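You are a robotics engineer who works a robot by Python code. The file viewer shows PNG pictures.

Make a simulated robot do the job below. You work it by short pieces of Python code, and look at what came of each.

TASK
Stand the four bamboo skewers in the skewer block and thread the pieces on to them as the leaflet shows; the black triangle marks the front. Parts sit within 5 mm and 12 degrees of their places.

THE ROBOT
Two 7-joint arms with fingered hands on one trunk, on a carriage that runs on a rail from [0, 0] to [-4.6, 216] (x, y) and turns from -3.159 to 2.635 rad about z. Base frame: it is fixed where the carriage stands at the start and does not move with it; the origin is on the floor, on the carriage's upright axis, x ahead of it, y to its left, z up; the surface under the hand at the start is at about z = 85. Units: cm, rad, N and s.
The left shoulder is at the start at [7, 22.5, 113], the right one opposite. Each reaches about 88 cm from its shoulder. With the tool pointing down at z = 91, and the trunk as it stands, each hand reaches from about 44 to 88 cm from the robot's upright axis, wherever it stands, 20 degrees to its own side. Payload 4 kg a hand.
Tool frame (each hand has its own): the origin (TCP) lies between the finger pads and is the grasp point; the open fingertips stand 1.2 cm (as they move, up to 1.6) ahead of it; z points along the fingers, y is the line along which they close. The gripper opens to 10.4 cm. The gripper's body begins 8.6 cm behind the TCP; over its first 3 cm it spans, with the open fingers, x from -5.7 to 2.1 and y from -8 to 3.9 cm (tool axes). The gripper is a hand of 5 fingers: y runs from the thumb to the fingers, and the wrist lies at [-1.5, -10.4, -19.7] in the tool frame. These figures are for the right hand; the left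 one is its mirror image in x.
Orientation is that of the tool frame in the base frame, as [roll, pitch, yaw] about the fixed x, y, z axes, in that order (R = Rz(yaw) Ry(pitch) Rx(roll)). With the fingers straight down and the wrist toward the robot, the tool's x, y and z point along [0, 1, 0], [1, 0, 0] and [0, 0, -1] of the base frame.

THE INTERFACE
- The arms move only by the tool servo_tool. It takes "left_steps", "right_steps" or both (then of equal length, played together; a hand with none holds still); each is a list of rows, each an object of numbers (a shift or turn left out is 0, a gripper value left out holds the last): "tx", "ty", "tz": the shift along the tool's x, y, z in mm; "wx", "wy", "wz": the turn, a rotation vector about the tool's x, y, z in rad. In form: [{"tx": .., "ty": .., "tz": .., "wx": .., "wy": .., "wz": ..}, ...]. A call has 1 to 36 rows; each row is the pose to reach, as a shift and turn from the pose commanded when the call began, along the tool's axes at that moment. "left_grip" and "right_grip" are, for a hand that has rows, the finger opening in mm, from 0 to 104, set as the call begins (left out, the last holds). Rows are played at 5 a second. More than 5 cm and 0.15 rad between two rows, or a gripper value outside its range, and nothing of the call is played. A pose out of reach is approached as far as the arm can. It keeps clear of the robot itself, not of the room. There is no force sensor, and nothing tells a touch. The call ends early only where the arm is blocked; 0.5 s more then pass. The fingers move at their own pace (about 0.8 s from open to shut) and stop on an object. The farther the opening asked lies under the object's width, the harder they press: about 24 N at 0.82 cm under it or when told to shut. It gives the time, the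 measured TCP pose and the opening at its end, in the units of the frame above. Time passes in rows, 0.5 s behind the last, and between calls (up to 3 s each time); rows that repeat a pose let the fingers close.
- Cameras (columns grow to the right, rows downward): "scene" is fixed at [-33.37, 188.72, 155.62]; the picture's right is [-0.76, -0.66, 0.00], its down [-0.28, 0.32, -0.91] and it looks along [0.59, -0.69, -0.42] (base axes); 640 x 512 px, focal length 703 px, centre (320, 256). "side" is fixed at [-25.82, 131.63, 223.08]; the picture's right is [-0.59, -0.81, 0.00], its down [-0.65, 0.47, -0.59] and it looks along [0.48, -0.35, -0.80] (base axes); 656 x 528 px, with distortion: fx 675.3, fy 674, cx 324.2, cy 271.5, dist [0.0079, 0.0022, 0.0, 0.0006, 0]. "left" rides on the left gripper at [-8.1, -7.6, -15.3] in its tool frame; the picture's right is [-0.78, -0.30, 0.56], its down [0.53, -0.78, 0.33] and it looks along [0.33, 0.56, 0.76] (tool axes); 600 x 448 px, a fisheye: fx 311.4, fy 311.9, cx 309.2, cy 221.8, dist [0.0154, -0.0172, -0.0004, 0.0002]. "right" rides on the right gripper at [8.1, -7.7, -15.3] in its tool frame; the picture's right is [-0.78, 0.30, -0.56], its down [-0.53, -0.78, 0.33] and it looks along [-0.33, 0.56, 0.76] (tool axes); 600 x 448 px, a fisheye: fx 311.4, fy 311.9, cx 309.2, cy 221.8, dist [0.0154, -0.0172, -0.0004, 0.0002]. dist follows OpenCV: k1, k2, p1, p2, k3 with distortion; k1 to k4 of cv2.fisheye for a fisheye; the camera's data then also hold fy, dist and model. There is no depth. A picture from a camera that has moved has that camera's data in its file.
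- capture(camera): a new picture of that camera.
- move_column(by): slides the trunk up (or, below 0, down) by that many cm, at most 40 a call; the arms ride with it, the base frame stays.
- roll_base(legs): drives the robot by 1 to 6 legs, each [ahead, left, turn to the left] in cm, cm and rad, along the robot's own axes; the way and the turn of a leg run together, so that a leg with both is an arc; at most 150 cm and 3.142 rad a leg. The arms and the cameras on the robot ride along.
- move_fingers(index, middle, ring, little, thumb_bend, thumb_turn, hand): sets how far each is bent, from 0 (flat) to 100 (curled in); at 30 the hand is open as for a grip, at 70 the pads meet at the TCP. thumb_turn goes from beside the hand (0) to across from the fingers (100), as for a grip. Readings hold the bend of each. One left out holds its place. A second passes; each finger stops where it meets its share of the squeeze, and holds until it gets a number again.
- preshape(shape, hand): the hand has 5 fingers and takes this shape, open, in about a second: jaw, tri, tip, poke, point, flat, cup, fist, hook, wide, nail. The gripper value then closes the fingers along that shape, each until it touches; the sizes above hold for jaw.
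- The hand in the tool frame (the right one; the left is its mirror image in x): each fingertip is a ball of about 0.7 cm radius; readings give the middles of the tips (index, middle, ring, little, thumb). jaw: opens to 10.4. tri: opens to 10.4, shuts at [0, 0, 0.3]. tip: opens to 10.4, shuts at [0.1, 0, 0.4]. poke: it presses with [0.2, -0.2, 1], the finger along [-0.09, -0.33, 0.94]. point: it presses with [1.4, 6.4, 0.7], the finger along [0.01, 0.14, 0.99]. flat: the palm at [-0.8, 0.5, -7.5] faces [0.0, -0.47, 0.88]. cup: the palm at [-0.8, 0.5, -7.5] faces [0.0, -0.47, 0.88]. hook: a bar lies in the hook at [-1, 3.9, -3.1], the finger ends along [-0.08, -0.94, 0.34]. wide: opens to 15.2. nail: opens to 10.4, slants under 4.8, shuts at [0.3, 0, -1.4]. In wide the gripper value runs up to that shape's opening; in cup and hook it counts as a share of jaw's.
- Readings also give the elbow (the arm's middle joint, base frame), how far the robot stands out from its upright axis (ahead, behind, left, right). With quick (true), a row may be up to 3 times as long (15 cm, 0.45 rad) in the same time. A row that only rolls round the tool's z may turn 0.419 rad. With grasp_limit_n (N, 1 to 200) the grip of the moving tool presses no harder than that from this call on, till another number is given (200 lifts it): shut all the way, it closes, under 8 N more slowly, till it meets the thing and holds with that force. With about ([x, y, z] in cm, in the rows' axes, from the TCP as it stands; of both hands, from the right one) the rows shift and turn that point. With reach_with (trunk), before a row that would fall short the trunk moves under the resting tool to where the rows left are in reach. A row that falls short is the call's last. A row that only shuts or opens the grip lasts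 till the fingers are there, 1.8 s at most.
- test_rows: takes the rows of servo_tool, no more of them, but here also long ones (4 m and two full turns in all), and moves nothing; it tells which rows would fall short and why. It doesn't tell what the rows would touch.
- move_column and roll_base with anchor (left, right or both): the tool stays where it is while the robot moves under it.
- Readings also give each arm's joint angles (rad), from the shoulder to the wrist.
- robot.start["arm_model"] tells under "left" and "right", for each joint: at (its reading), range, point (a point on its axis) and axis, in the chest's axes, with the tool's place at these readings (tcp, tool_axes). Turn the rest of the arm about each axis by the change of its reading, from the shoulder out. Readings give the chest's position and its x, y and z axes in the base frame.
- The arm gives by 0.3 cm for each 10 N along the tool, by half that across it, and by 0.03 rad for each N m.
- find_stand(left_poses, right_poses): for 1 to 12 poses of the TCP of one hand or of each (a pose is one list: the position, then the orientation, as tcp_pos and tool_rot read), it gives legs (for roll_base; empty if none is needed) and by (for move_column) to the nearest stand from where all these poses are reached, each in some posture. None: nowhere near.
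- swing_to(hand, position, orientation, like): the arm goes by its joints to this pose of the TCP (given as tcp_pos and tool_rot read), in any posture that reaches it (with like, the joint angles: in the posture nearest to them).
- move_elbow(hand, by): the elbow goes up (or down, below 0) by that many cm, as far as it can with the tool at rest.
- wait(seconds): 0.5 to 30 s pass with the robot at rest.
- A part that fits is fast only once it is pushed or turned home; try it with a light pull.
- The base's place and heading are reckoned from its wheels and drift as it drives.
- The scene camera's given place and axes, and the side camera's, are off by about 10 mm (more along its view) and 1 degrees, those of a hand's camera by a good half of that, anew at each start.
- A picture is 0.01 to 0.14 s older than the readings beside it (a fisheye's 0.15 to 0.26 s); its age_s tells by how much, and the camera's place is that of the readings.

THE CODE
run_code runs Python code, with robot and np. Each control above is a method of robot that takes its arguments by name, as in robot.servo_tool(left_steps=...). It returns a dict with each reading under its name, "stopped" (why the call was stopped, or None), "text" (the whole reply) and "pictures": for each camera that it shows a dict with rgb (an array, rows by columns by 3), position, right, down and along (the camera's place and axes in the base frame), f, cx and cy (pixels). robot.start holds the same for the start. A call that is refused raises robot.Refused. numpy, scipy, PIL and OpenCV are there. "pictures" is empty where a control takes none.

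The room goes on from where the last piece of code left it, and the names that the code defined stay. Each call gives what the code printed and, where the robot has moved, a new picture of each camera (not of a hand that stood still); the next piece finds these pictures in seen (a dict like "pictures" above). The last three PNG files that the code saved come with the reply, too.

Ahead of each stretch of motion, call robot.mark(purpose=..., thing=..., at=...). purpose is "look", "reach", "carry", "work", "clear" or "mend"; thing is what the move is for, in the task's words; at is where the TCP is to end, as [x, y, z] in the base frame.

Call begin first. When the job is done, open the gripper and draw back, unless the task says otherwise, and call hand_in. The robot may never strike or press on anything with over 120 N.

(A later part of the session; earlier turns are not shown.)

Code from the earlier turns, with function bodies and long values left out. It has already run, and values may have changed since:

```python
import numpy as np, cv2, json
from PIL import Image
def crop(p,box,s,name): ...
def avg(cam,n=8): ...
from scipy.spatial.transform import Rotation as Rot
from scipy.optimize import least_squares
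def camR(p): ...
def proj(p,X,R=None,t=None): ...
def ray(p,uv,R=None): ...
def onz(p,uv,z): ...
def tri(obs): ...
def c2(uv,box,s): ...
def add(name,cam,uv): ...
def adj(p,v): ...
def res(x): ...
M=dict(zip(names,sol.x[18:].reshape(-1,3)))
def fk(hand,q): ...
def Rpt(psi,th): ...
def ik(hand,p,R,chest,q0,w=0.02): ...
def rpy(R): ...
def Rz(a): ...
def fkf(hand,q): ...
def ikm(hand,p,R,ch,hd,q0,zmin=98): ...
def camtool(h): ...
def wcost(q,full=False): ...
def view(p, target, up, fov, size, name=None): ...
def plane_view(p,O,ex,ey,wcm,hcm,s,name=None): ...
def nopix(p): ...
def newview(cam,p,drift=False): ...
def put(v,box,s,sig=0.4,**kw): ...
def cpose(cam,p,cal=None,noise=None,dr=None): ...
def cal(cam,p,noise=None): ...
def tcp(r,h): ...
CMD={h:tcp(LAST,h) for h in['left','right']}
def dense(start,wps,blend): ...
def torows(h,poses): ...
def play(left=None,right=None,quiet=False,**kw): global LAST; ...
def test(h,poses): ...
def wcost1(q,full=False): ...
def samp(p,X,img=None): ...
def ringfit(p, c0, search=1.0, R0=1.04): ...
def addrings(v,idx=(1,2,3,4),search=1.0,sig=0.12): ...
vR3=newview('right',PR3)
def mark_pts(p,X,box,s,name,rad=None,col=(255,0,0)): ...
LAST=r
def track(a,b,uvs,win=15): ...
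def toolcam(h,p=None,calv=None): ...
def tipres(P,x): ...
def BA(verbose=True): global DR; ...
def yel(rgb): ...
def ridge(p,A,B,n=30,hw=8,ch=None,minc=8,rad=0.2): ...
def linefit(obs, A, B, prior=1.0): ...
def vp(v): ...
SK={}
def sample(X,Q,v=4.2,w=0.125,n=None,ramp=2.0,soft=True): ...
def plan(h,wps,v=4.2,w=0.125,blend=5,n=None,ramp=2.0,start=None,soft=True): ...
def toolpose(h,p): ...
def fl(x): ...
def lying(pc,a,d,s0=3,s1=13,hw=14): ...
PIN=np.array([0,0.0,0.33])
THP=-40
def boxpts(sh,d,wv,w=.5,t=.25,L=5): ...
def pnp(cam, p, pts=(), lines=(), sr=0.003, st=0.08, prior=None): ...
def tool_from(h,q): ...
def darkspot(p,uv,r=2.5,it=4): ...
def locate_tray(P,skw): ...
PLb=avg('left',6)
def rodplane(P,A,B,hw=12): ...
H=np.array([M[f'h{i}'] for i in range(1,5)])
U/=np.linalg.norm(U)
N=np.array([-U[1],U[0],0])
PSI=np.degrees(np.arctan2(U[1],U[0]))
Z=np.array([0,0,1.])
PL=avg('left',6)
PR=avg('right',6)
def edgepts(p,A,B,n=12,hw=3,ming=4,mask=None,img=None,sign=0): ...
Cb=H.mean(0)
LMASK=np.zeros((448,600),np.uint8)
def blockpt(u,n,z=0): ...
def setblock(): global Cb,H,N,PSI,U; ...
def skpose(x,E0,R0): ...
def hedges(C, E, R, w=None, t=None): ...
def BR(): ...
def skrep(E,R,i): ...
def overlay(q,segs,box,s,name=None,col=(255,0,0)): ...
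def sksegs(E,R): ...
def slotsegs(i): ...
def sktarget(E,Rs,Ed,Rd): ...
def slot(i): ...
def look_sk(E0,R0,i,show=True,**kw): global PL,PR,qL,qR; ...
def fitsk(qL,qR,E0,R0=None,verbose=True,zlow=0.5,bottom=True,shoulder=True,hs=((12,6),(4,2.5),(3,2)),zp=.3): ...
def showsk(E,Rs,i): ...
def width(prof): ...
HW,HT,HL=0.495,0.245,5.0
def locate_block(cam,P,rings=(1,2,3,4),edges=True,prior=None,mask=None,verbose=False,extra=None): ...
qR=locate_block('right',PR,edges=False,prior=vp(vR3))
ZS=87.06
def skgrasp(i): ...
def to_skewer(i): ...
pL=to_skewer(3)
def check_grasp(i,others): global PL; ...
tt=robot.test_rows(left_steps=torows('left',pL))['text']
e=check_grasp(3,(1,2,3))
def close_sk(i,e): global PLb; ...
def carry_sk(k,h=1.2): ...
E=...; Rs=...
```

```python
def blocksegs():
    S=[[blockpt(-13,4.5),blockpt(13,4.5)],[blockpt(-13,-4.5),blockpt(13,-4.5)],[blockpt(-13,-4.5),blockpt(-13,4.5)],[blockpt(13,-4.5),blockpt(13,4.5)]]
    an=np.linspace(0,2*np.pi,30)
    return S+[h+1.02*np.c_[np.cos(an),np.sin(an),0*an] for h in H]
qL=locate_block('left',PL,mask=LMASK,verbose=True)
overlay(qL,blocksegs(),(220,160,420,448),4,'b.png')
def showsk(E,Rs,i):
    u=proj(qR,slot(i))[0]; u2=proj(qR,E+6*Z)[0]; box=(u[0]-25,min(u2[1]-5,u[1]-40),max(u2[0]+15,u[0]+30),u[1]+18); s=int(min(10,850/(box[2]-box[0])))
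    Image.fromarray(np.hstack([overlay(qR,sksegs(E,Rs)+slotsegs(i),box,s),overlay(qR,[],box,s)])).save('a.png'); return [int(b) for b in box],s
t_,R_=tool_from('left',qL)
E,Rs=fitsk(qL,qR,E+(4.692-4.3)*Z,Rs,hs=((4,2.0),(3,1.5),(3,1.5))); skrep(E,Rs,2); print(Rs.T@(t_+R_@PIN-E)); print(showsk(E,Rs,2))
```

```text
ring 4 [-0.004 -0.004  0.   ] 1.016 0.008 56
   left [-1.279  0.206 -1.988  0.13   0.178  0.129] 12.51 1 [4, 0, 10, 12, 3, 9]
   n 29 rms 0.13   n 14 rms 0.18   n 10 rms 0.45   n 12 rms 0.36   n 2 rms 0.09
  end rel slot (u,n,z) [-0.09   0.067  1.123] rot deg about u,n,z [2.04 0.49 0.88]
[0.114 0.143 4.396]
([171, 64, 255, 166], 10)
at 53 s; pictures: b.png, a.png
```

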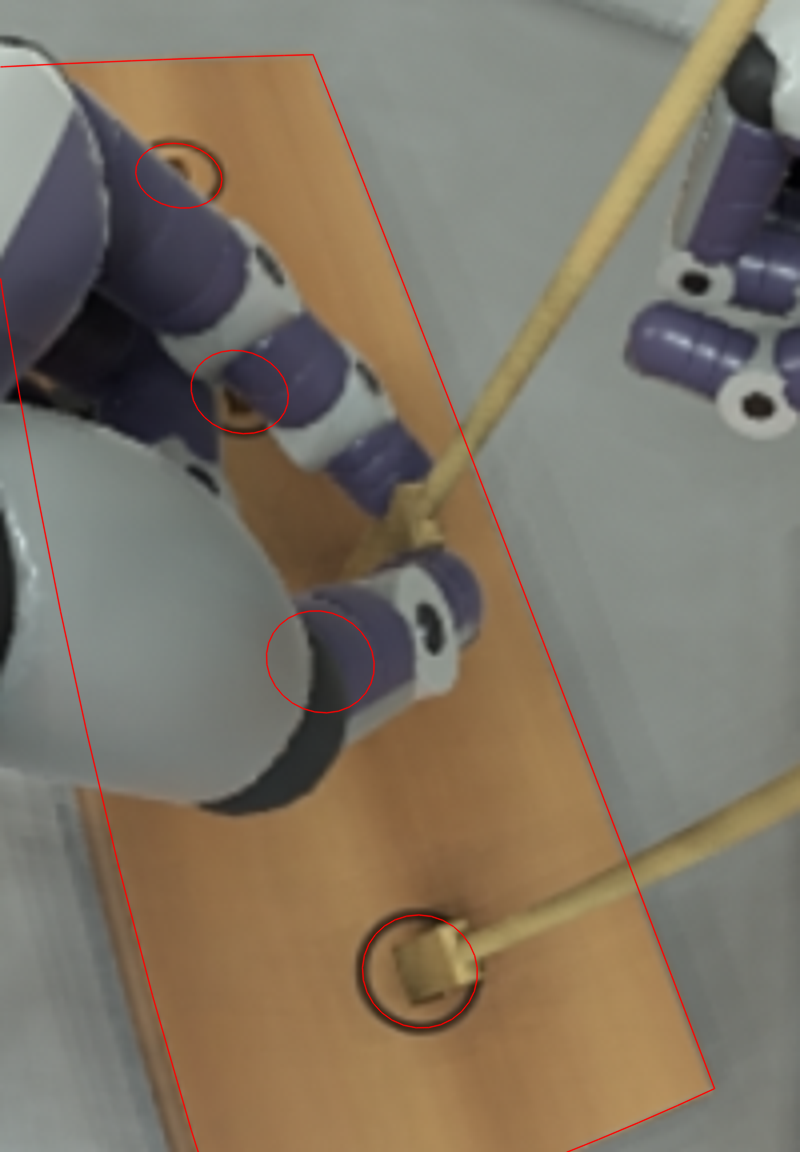

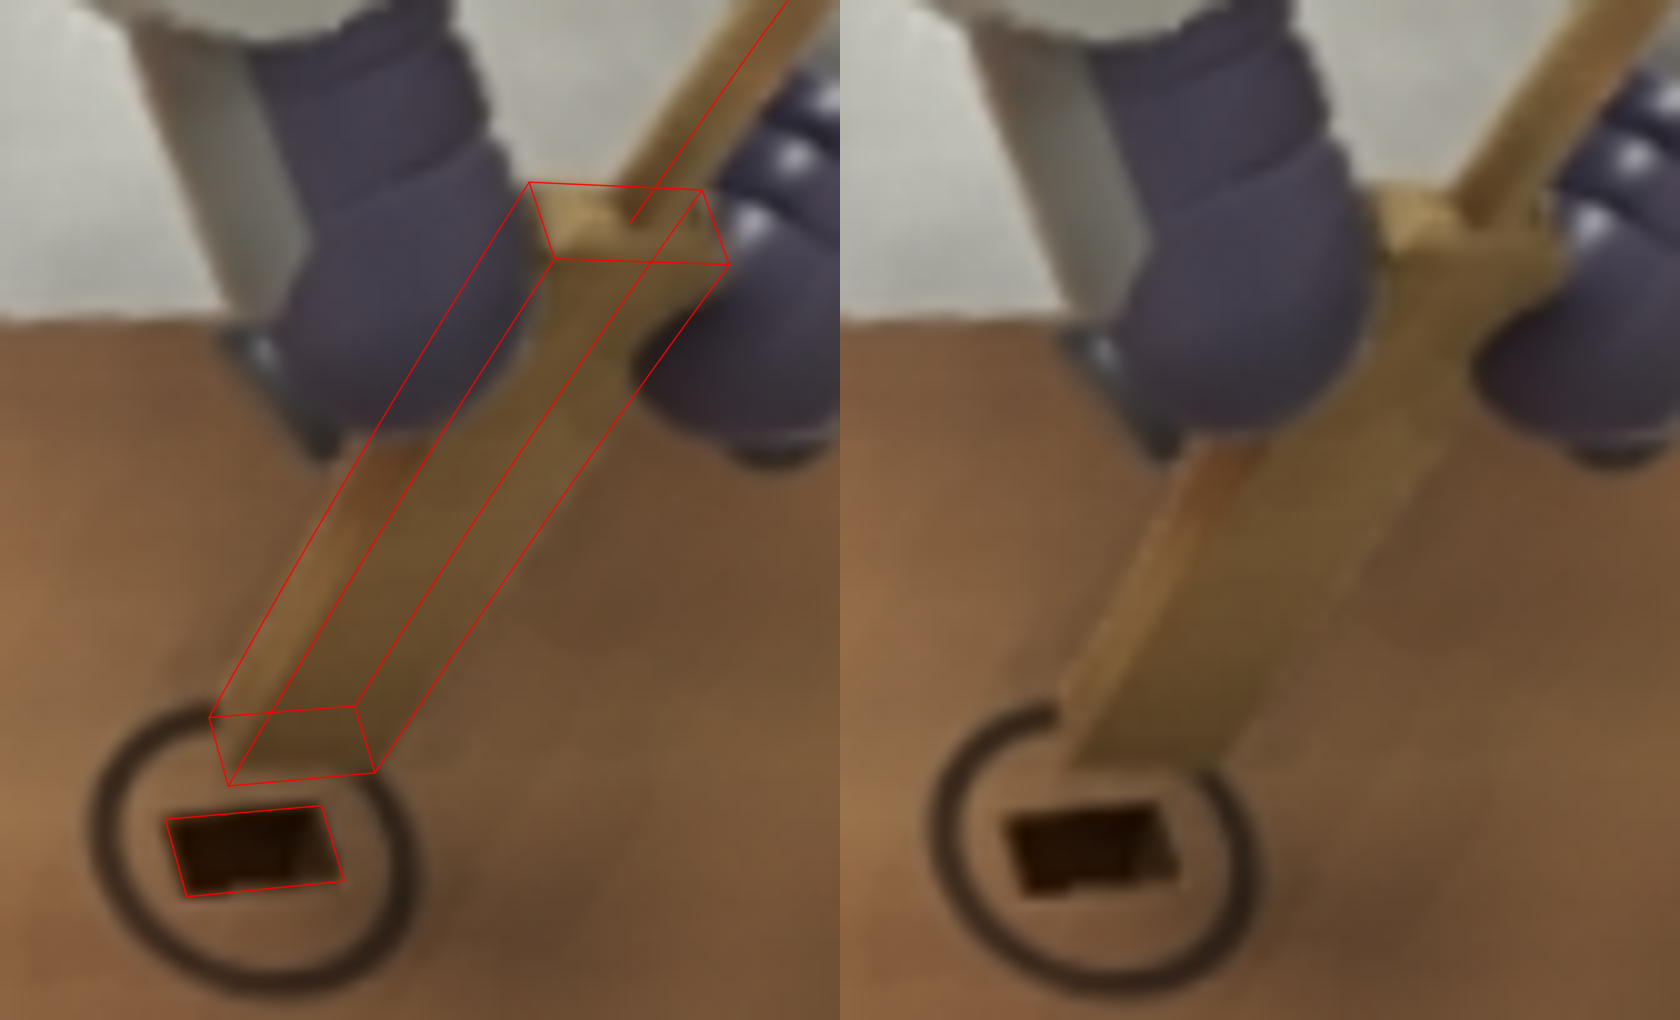

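```python
def ringpts(p,c,mask=None,R0=1.02,hw=.26,n=48):
    g=p['rgb'][...,0].astype(float); an=np.linspace(0,2*np.pi,n,endpoint=False); D=np.c_[np.cos(an),np.sin(an),0*an]
    rr=np.linspace(R0-hw,R0+hw,27); X=c+rr[None,:,None]*D[:,None]; I=samp(p,X,g); uv=proj(p,c+R0*D)
    bg=np.linspace(I[:,0],I[:,-1],27).T; w=np.clip(bg-I,0,None); dep=w.max(1); w=np.clip(w-.25*dep[:,None],0,None)
    ok=(dep>0.28*bg.mean(1))&(abs(I[:,0]-I[:,-1])<0.45*dep+4)&(uv[:,0]>6)&(uv[:,0]<594)&(uv[:,1]>6)&(uv[:,1]<442)&(bg.mean(1)>55)
    if mask is not None: ok&=mask[np.clip(uv[:,1].astype(int),0,447),np.clip(uv[:,0].astype(int),0,599)]==0
    r=(w*rr).sum(1)/np.maximum(w.sum(1),1e-6)
    return proj(p,(c+r[:,None]*D)[ok]) if ok.any() else np.zeros((0,2))
def handmask(P,extra=()):
    f=P['rgb'].astype(float); wood=((f[...,0]-f[...,2])/(f.mean(2)+10)>0.3)
    return (LMASK>0)&(cv2.morphologyEx(wood.astype(np.uint8),cv2.MORPH_CLOSE,np.ones((5,5)))==0)|(cv2.erode(LMASK,np.ones((13,13)))>0)
def locate_block(cam,P,rings=(1,2,3,4),edges=True,prior=None,mask=None,verbose=False,extra=None,sr=.003,st=.1):
    base=cal(cam,P) if prior is None else dict(prior,rgb=P['rgb']); q=base; R0=camR(base); t0=np.array(base['position']); x=np.zeros(6)
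    F,Bk,Ne,Fa=(4.555,-4.455,-13.005,12.975) if cam=='left' else (4.47,-4.48,-13.0,12.977)
    rmask=handmask(P) if (cam=='left' and mask is not None) else None
    for it,hw in enumerate((6,3,2)):
        RG=[]; LN=[]
        if it>0 or not edges:
            for i in rings:
                uv=ringpts(q,M[f'h{i}'],rmask)
                if len(uv)>=8: RG.append((M[f'h{i}'],np.array([R0.T@ray(base,u) for u in uv]),i))
        if edges:
            for A_,B_ in(((-12.5,F),(0,F)),((0,F),(12.5,F)),((-12.5,Bk),(0,Bk)),((0,Bk),(12.5,Bk)),((Ne,-4),(Ne,4)),((Fa,-4),(Fa,4))):
                A_,B_=blockpt(*A_),blockpt(*B_); mid=(A_+B_)/2; out=N*np.sign((mid-Cb)@N) if abs((mid-Cb)@N)>4 else U*np.sign((mid-Cb)@U)
                sil=(q['position']-mid)@out<0
                if not sil: continue
                e=edgepts(q,A_,B_,20,hw,10,mask)
                if len(e)>=4: LN.append((A_,B_,np.array([R0.T@ray(base,u) for u,_ in e])))
        def f(x,rep=False):
            R=Rot.from_rotvec(x[:3]).as_matrix()@R0; t=t0+x[3:]; r=[]
            for c,D,i in RG:
                W=D@R.T; s=(c[2]-t[2])/W[:,2]; X=t+W*s[:,None]; e=(np.linalg.norm(X-c,axis=1)-1.02)/s*311*.8; r.append(e/.2)
                if rep: print(f' ring{i}',len(e),e.std().round(2),end='')
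            for A_,B_,D in LN:
                n=np.cross(A_-t,B_-t); n/=np.linalg.norm(n); e=D@R.T@n*311; r.append(e/.4)
                if rep: print(' edge',len(e),np.median(e).round(2),end='')
            for X,uv,sg in (extra or []): r.append((proj(P,X,R,t)[0]-uv)/sg*1.5)
            return np.concatenate(r+[np.zeros(0)])
        def g(x):
            e=f(x); sc=3 if it==0 else 1.5
            return np.r_[np.sign(e)*sc*np.sqrt(np.log1p((e/sc)**2))/1.7,x[:3]/sr,x[3:]/st]
        s=least_squares(g,x,x_scale=[1e-3]*3+[.03]*3); x=s.x
        q=dict(base); R=Rot.from_rotvec(x[:3]).as_matrix()@R0; q['right'],q['down'],q['along']=R.T; q['position']=t0+x[3:]; q['dx']=x; q['cost']=s.cost
    if verbose: f(x,True); print('\n  ',cam,q['dx']*[1e3,1e3,1e3,1,1,1],round(q['cost'],2))
    return q
qL=locate_block('left',PL,mask=LMASK,verbose=True); qR=locate_block('right',PR,edges=False,prior=qR,verbose=True)
overlay(qL,blocksegs(),(220,160,420,448),4,'b.png')
def fitsk2(E0,R0,picks,rods=True):
    # picks: (camera, local point, pixel, sigma)
    x=np.zeros(6)
    for it in range(2):
        E,R=skpose(x,E0,R0); d=R[:,2]
        L=[(qL,ridge(qL,E+7*d,E+18*d,hw=6)),(qR,ridge(qR,E+6*d,E+12*d,n=20,hw=4))]; L=[(q,np.array([ray(q,u) for u,_ in o])) for q,o in L if len(o)>2]
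        def f(x):
            E,R=skpose(x,E0,R0); r=[x[:3]/.5,x[3:]/.15]
            for q,D in L:
                n=np.cross(E-q['position'],R[:,2]); n/=np.linalg.norm(n); r.append(D@n*311/.25/np.sqrt(len(D)/4))
            for q,X,uv,sg in picks: r.append((proj(q,E+R@X)[0]-uv)/sg)
            return np.concatenate(r)
        s=least_squares(f,x,loss='soft_l1',x_scale=[.05]*3+[.01]*3); x=s.x
    print('  pick res px',(s.fun[-2*len(picks):]*np.repeat([p[3] for p in picks],2)).round(1))
    return skpose(x,E0,R0)
bx=(171,64); pk=lambda X,u,sg=.4:(qR,np.array(X),c2(u,bx,10),sg)
E,Rs=fitsk2(E,Rs,[pk([-HW,-HT,0],(226,772)),pk([HW,-HT,0],(374,771)),pk([-HW,HT,0],(212,712),.7),pk([-HW,-HT,HL],(548,255)),pk([HW,-HT,HL],(726,262))])
skrep(E,Rs,2); t_,R_=tool_from('left',qL); print(Rs.T@(t_+R_@PIN-E),t_-CMD['left'][0]); showsk(E,Rs,2)
```

```text
ring1 21 0.08 ring4 35 0.05 edge 15 -0.07 edge 17 0.04 edge 5 0.16 edge 12 0.04
   left [ 0.75  -1.566 -1.68   0.111  0.1    0.059] 3.74
 ring1 48 0.06 ring2 48 0.04 ring3 40 0.05 ring4 23 0.04
   right [ 0.127  0.57   0.3    0.012 -0.01   0.009] 2.08
  pick res px [-0.   0.8  0.   0.1 -0.2 -0.1  0.4 -0.2  0.3  0.3]
  end rel slot (u,n,z) [-0.108  0.063  1.171] rot deg about u,n,z [ 2.25  0.47 -1.46]
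[0.12  0.122 4.29 ] [ 0.084 -0.052  0.011]
at 53 s; pictures: b.png, a.png
```

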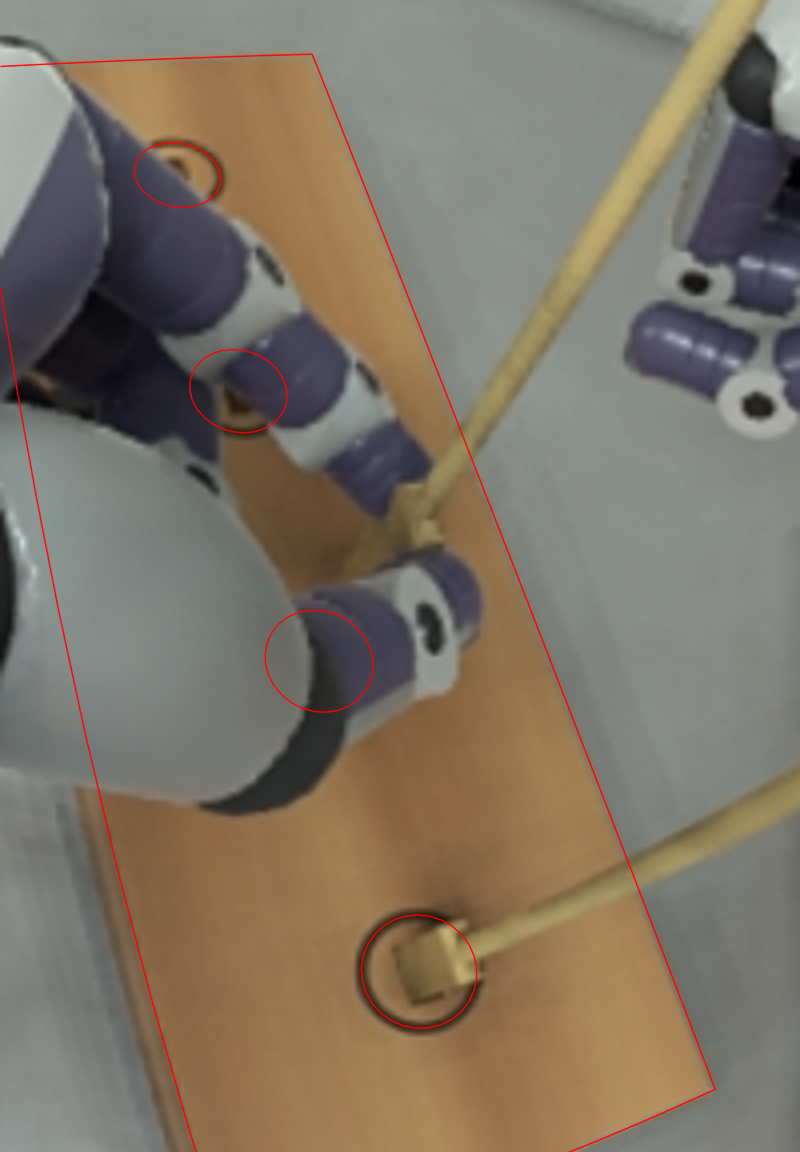

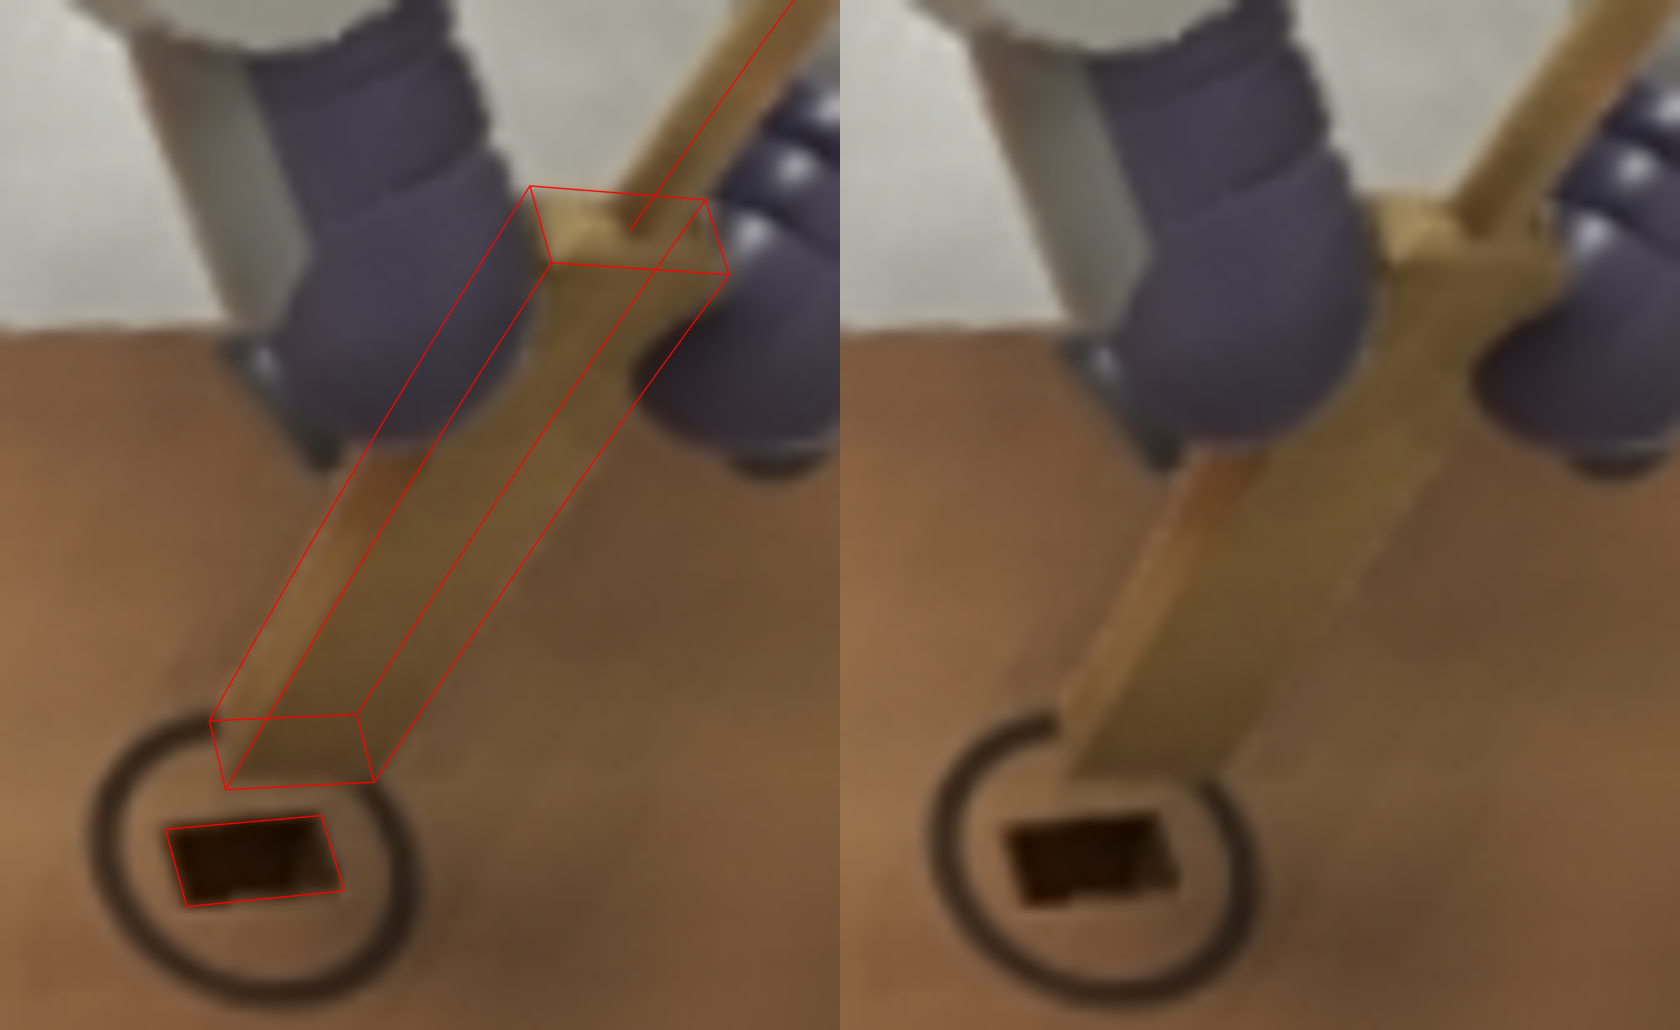

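```python
def look_sk(E0,R0,i,show=True,**kw):
    global PL,PR,qL,qR,BOX
    PL=avg('left',6); PR=avg('right',6)
    qR=locate_block('right',PR,edges=False,prior=qR); qL=locate_block('left',PL,mask=LMASK)
    t_,R_=tool_from('left',qL); print('  hand by pnp - cmd (u,n,z)',BR().T@(t_-CMD['left'][0]),(Rot.from_matrix(R_@CMD['left'][1].T).as_rotvec()*1e3).round(1),'cost',round(qL['cost'],1),round(qR['cost'],1))
    E,Rs=fitsk(qL,qR,E0,R0,**kw); skrep(E,Rs,i); print('  pin rel skewer',Rs.T@(t_+R_@PIN-E))
    if show: BOX=showsk(E,Rs,i); print(BOX)
    return E,Rs
Rs_=Rot.from_rotvec([0,0,np.radians(-1.0)]).as_matrix()@Rs
Ed=slot(2)+0.35*Z; tg=sktarget(E,Rs_,Ed,BR())
r=play(left=plan('left',[tg],v=1.0,w=.05))
E,Rs=look_sk(Ed,BR(),2,bottom=False,hs=((6,3),(3,1.5),(3,1.5)))
```

```text
left n 5 t 54.4 tcp [53.77 48.98 94.51] err [-0.003  0.094  0.03 ] mrad [-2.7 -3.1 -3.3] open 0.71 q [ 0.88  0.07 -1.43  1.66 -0.12 -1.33  2.42] elb [32.02, 89.34, 102.79] chest 123.96
  hand by pnp - cmd (u,n,z) [-0.064  0.111  0.024] [ 0.3 -1.8 -5. ] cost 3.8 2.5
   n 27 rms 0.04   n 15 rms 0.11   n 9 rms 0.43   n 12 rms 0.24   n 3 rms 0.1
  end rel slot (u,n,z) [-0.099  0.157  0.356] rot deg about u,n,z [-0.27 -0.03 -0.13]
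  pin rel skewer [0.105 0.143 4.294]
([170, 73, 247, 166], 10)
at 54 s; pictures: scene, left, side, a.png
```

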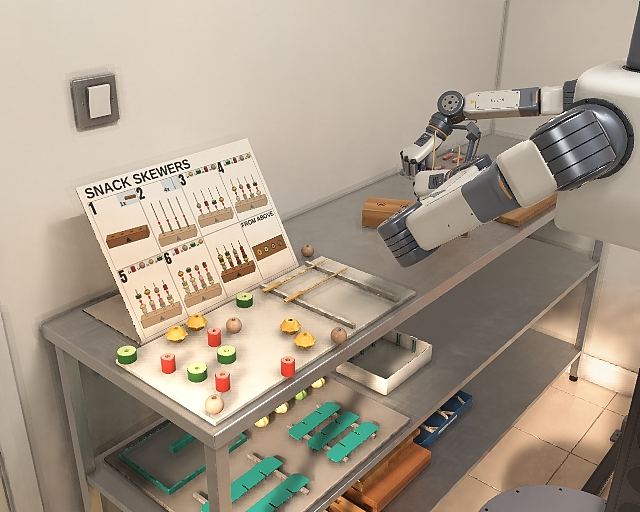

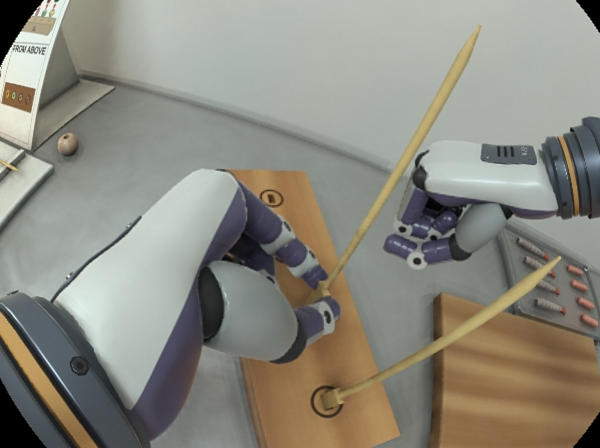

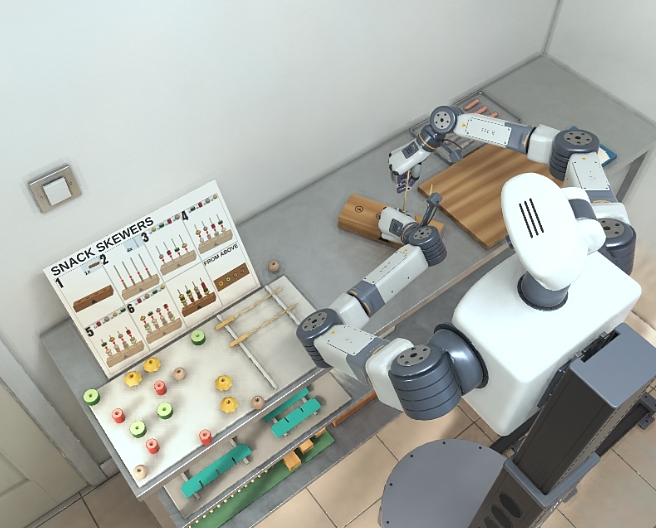

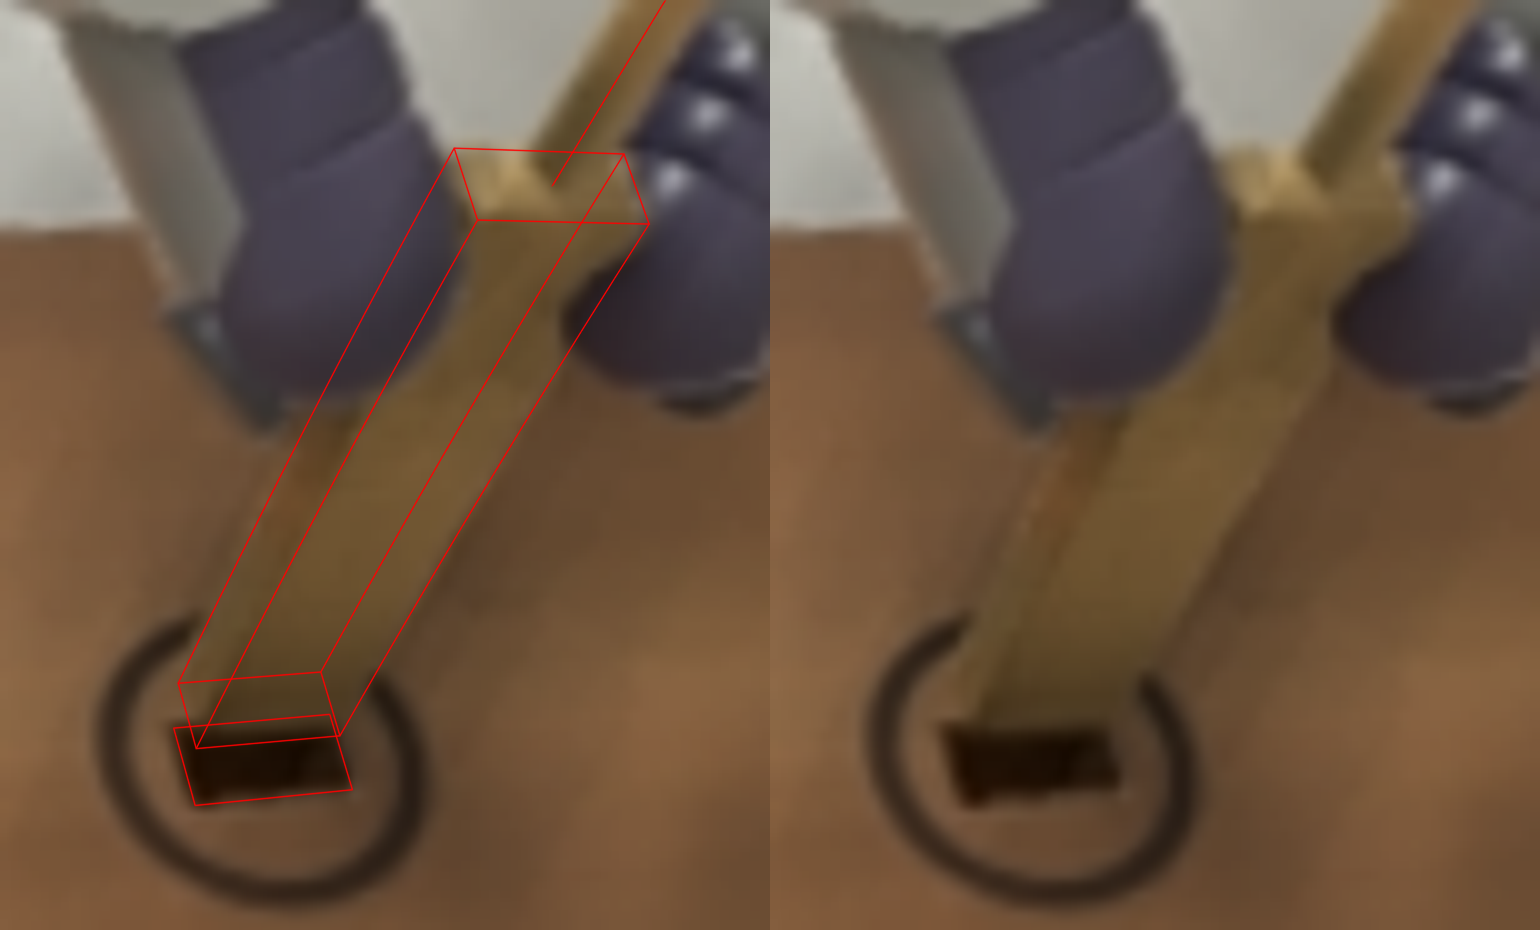

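```python
def enter(E,k,depth=0.55,gain=1.0):
    T,R=CMD['left']; e=BR().T@(E-slot(k)); T1=T-gain*(e[0]*U+e[1]*N); h=e[2]
    robot.mark(purpose='work',thing='bamboo skewer',at=fl(slot(k)+1.4*Z))
    r=play(left=[(T1-.05*Z,R),(T1-(h-.12)*Z,R),(T1-(h+.1)*Z,R),(T1-(h+depth-.15)*Z,R),(T1-(h+depth-.02)*Z,R),(T1-(h+depth)*Z,R)])
    return look_sk(slot(k)-depth*Z,BR(),k,bottom=False,zlow=1.0,hs=((6,4),(3,2),(3,1.5)))
E,Rs=enter(E,2)
```

```text
left n 6 t 55.7 tcp [53.86 48.89 93.57] err [-0.075  0.093 -0.004] mrad [-3.7 -1.5 -3.6] open 0.71 q [ 0.87  0.07 -1.43  1.64 -0.14 -1.31  2.43] elb [31.53, 89.47, 102.25] chest 123.96
  hand by pnp - cmd (u,n,z) [-0.072  0.052  0.05 ] [-2.1 -0.7 -2.9] cost 3.4 2.8
   n 26 rms 0.03   n 16 rms 0.26   n 9 rms 0.62   n 11 rms 0.37   n 2 rms 0.13
  end rel slot (u,n,z) [-0.041 -0.016 -0.566] rot deg about u,n,z [-0.05  0.   -3.25]
  pin rel skewer [0.129 0.124 4.335]
([170, 87, 242, 166], 10)
at 56 s; pictures: scene, left, side, a.png
```

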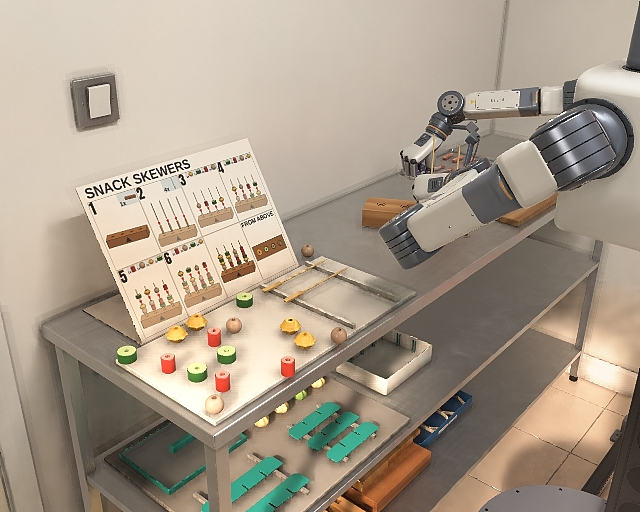

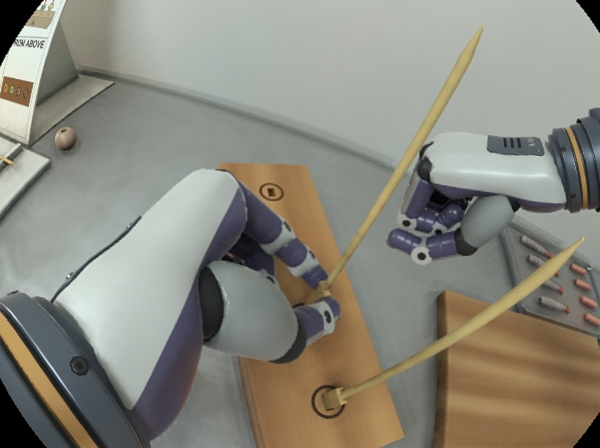

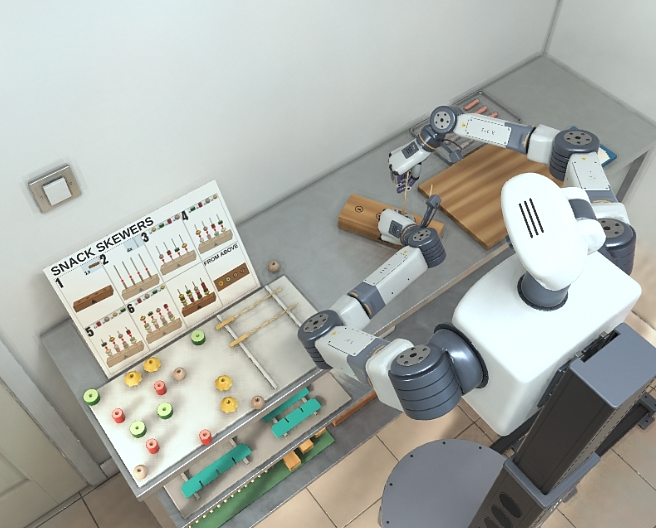

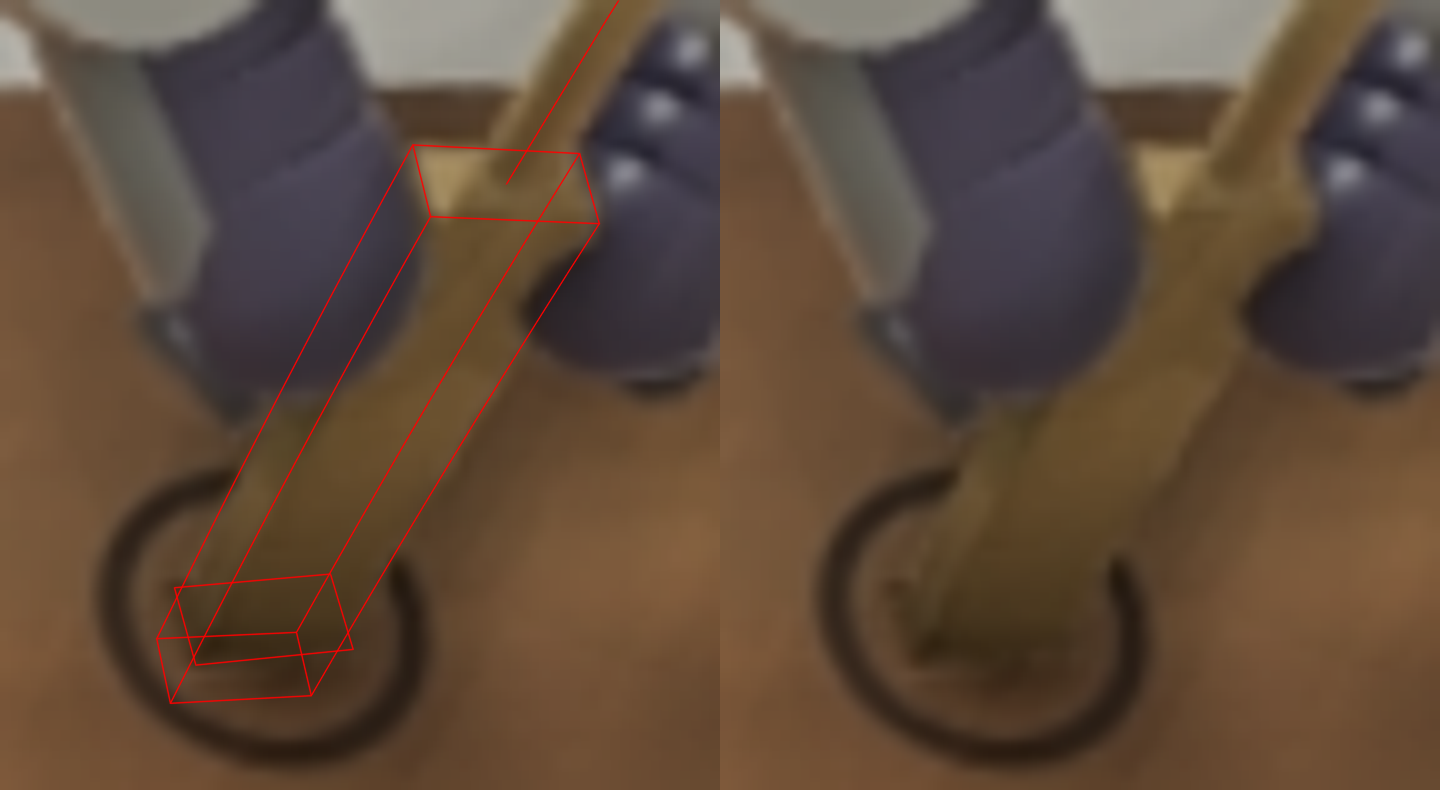

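```python
def home(E,k):
    T,R=CMD['left']; e=BR().T@(E-slot(k)); T1=T-0.7*(e[0]*U+e[1]*N)
    r=play(left=plan('left',[(T1-.3*Z,R),(T1-(3.08+e[2])*Z,R)],v=.8,blend=.1))
    robot.mark(purpose='clear',thing='bamboo skewer',at=fl(CMD['left'][0]+8*N+3.5*Z))
    r=play(left=[CMD['left']],left_grip=26)
    return look_sk(slot(k)-3*Z,BR(),k,bottom=False,zlow=2.8,hs=((8,4),(3,2),(3,1.5)))
E,Rs=home(E,2)
def reach_sk(i,others):
    pL=to_skewer(i); tt=robot.test_rows(left_steps=torows('left',pL))['text']; assert 'every row is in reach' in tt, tt
    robot.mark(purpose='reach',thing='handle of the next bamboo skewer',at=fl(pL[-1][0]))
    import shutil; shutil.copy('a.png','b.png')
    r=play(left=pL); return check_grasp(i,others)
ee=BR().T@(E-slot(2))
if abs(ee[2]+3)<.25 and LAST['left_opening']>2: e=reach_sk(2,(1,2))
```

```text
left n 7 t 57.4 tcp [53.86 48.84 91.27] err [-0.095  0.019  0.211] mrad [-3.3 -4.1 -4.5] open 0.63 q [ 0.85  0.07 -1.46  1.59 -0.17 -1.26  2.47] elb [31.27, 89.03, 101.64] chest 123.96
left n 1 t 58.9 tcp [54.04 48.93 91.06] err [0.085 0.109 0.001] mrad [-0.2 -1.5 -3.3] open 2.53 q [ 0.85  0.07 -1.46  1.59 -0.17 -1.26  2.47] elb [31.24, 89.15, 101.63] chest 123.96
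  hand by pnp - cmd (u,n,z) [ 0.012  0.031 -0.092] [-1.2 -1.3 -3.1] cost 5.9 3.2
   n 23 rms 0.13   n 10 rms 1.27   n 12 rms 0.44   n 11 rms 0.31   n 2 rms 0.07
  end rel slot (u,n,z) [-0.128  0.138 -3.102] rot deg about u,n,z [  1.07   1.05 -10.69]
  pin rel skewer [0.254 0.09  4.221]
([170, 108, 225, 166], 10)
left n 20 t 63.4 tcp [50.93 98.71 87.24] err [ 0.092  0.205 -0.073] mrad [0.9 0.5 4.5] open 2.53 q [ 1.24  0.86 -1.82  1.93  0.32 -1.58  1.11] elb [27.46, 113.28, 115.81] chest 123.91
  pnp dx [-1.538 -1.135  0.553  0.032 -0.024  0.032] 0.8 pin - goal [ 0.034  0.111 -0.111] | cam reading [ 0.004  0.142 -0.125] tcp reading [ 0.092  0.205 -0.073]
at 63 s; pictures: scene, left, side, b.png, a.png
```

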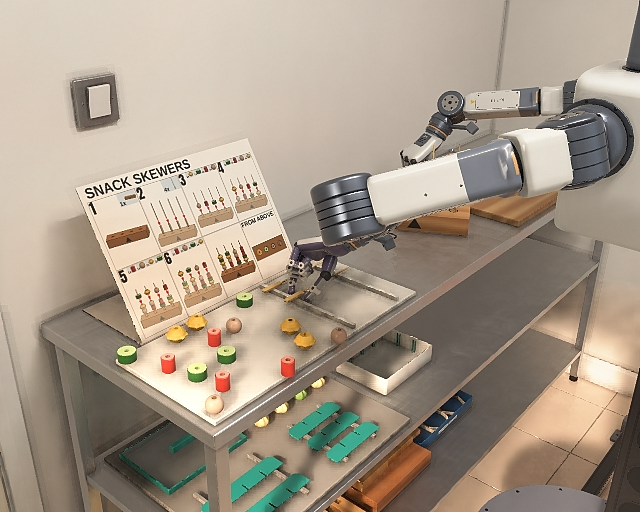

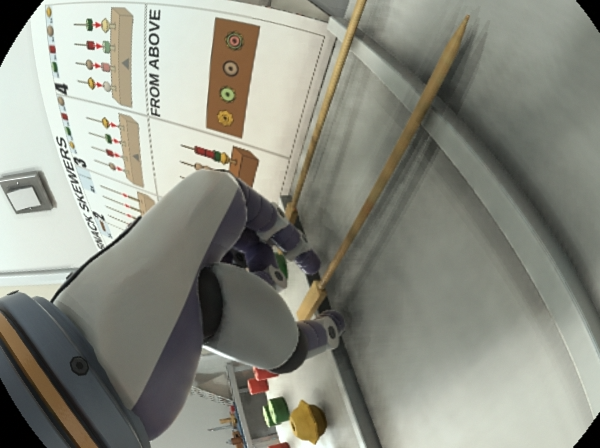

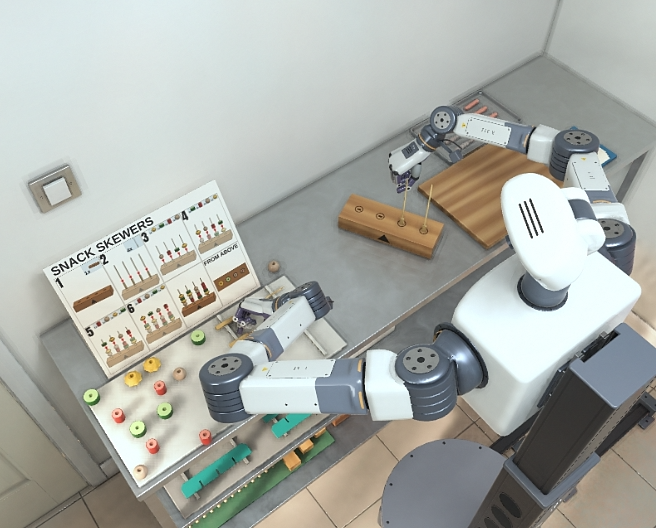

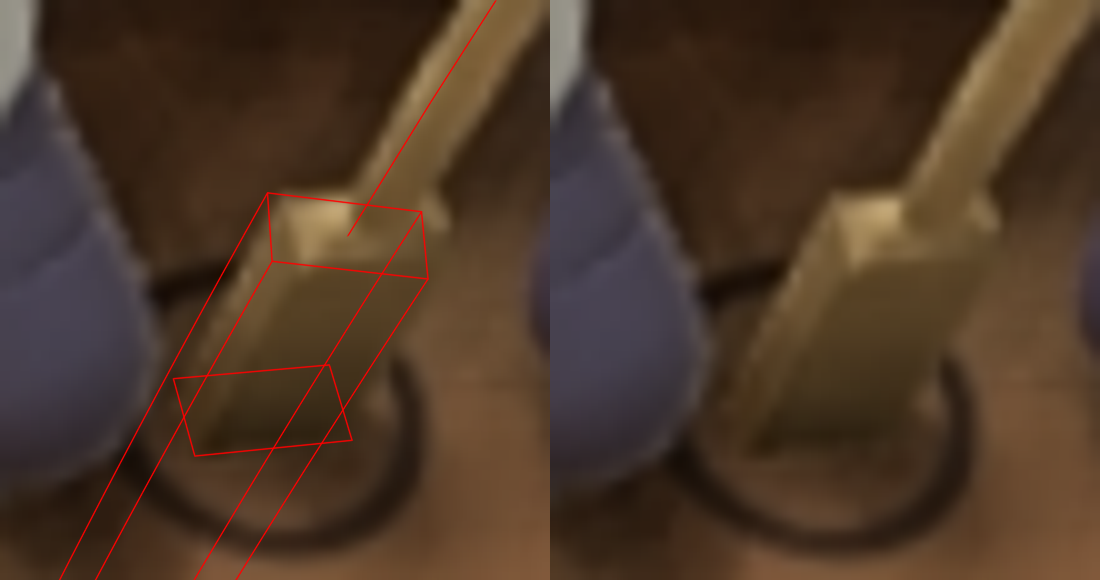

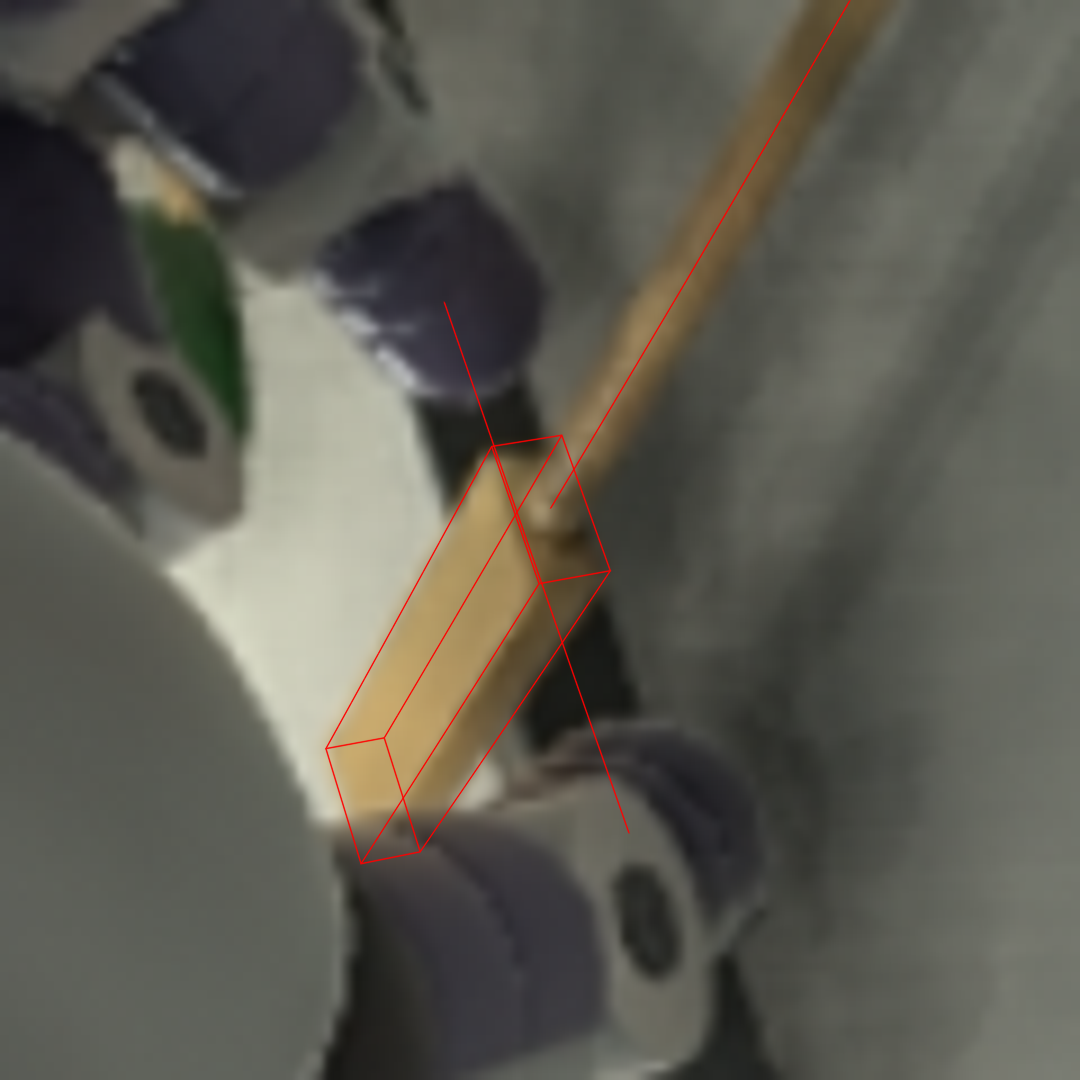

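```python
def carry_sk(k,h=0.7):
    Rp=Rot.from_rotvec(np.radians(-1.6)*U+np.radians(-.3)*N+np.radians(2.5)*Z).as_matrix()@Rpt(PSI,90+THP); Tp=slot(k)+(4.3+h)*Z+0.08*N+0.1*U-Rp@PIN; T,R=CMD['left']; psi0=1.2
    pL=plan('left',[(T+[0,0,3],R),(T+[-1,-7,8],Rpt(psi0+2,-28)),(Tp+9*N+4*Z,Rp),(Tp+1.8*Z,Rp),(Tp,Rp)],blend=[2,5,6,1.5])
    tt=robot.test_rows(left_steps=torows('left',pL))['text']; assert 'every row is in reach' in tt, tt
    robot.mark(purpose='carry',thing='bamboo skewer',at=fl(slot(k)+1.4*Z))
    r=play(left=pL); print(r['left_fingertips'])
    return look_sk(slot(k)+h*Z,BR(),k,bottom=False,hs=((10,4),(4,2),(3,1.5)))
if close_sk(2,e): E,Rs=carry_sk(1)
```

```text
left n 8 t 65.4 tcp [50.78 98.64 87.48] err [-0.024  0.135 -0.023] mrad [-1.1 -0.5  1.8] open 0.34 q [ 1.24  0.86 -1.82  1.94  0.33 -1.59  1.11] elb [27.46, 113.25, 115.71] chest 123.92
[[-0.25, 0.84, 0.43], [0.84, -0.37, -5.7], [2.48, -0.54, -6.39], [3.56, -0.75, -7.02], [0.02, -1.15, 0.32]]
  offset -0.055300153899658956 angle -1.145455580915856
at 65 s; pictures: scene, left, side
```

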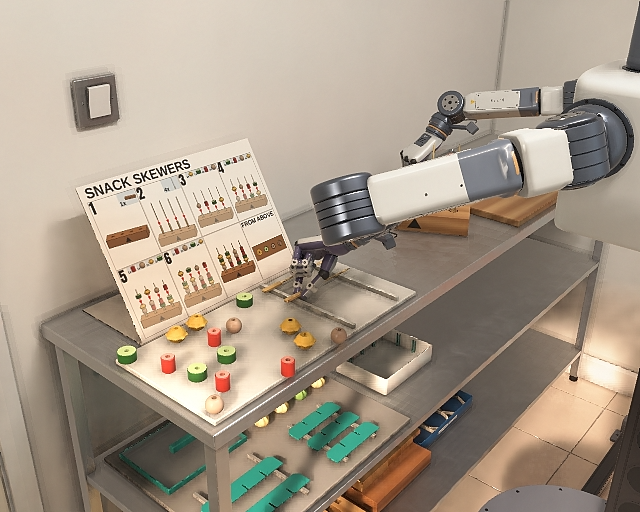

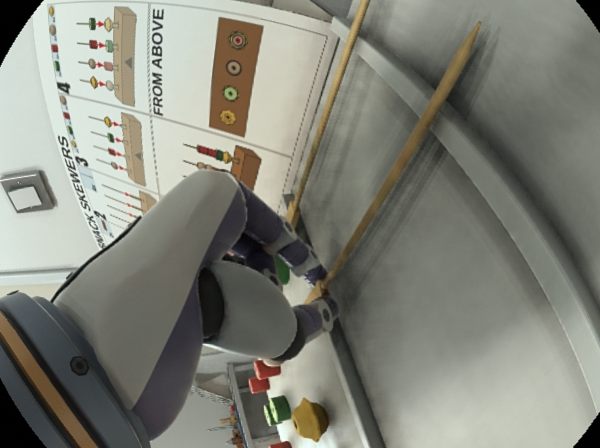

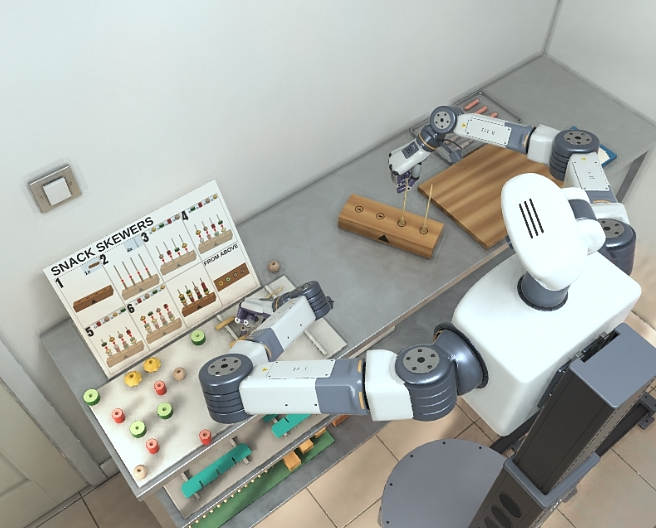

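```python
E,Rs=carry_sk(1)
```

```text
left n 20 t 69.7 tcp [59.09 51.74 94.91] err [-0.025  0.035  0.052] mrad [-0.4 -1.8 -3.2] open 0.26 q [ 0.94  0.13 -1.38  1.58 -0.03 -1.21  2.37] elb [33.28, 91.22, 104.4] chest 123.89
[[-0.25, 0.84, 0.43], [0.77, -0.21, -5.92], [2.45, -0.49, -6.49], [3.63, -0.52, -6.93], [-0.06, -1.18, 0.36]]
  hand by pnp - cmd (u,n,z) [-0.181  0.083  0.154] [-1.5 -1.8 -4.1] cost 2.5 1.7
   n 28 rms 0.06   n 16 rms 0.21   n 11 rms 0.39   n 11 rms 0.51   n 2 rms 0.17
  end rel slot (u,n,z) [-0.158 -0.074  0.656] rot deg about u,n,z [-1.28  0.14  1.01]
  pin rel skewer [0.068 0.135 4.503]
([246, 81, 339, 160], 9)
at 70 s; pictures: scene, left, side, a.png
```

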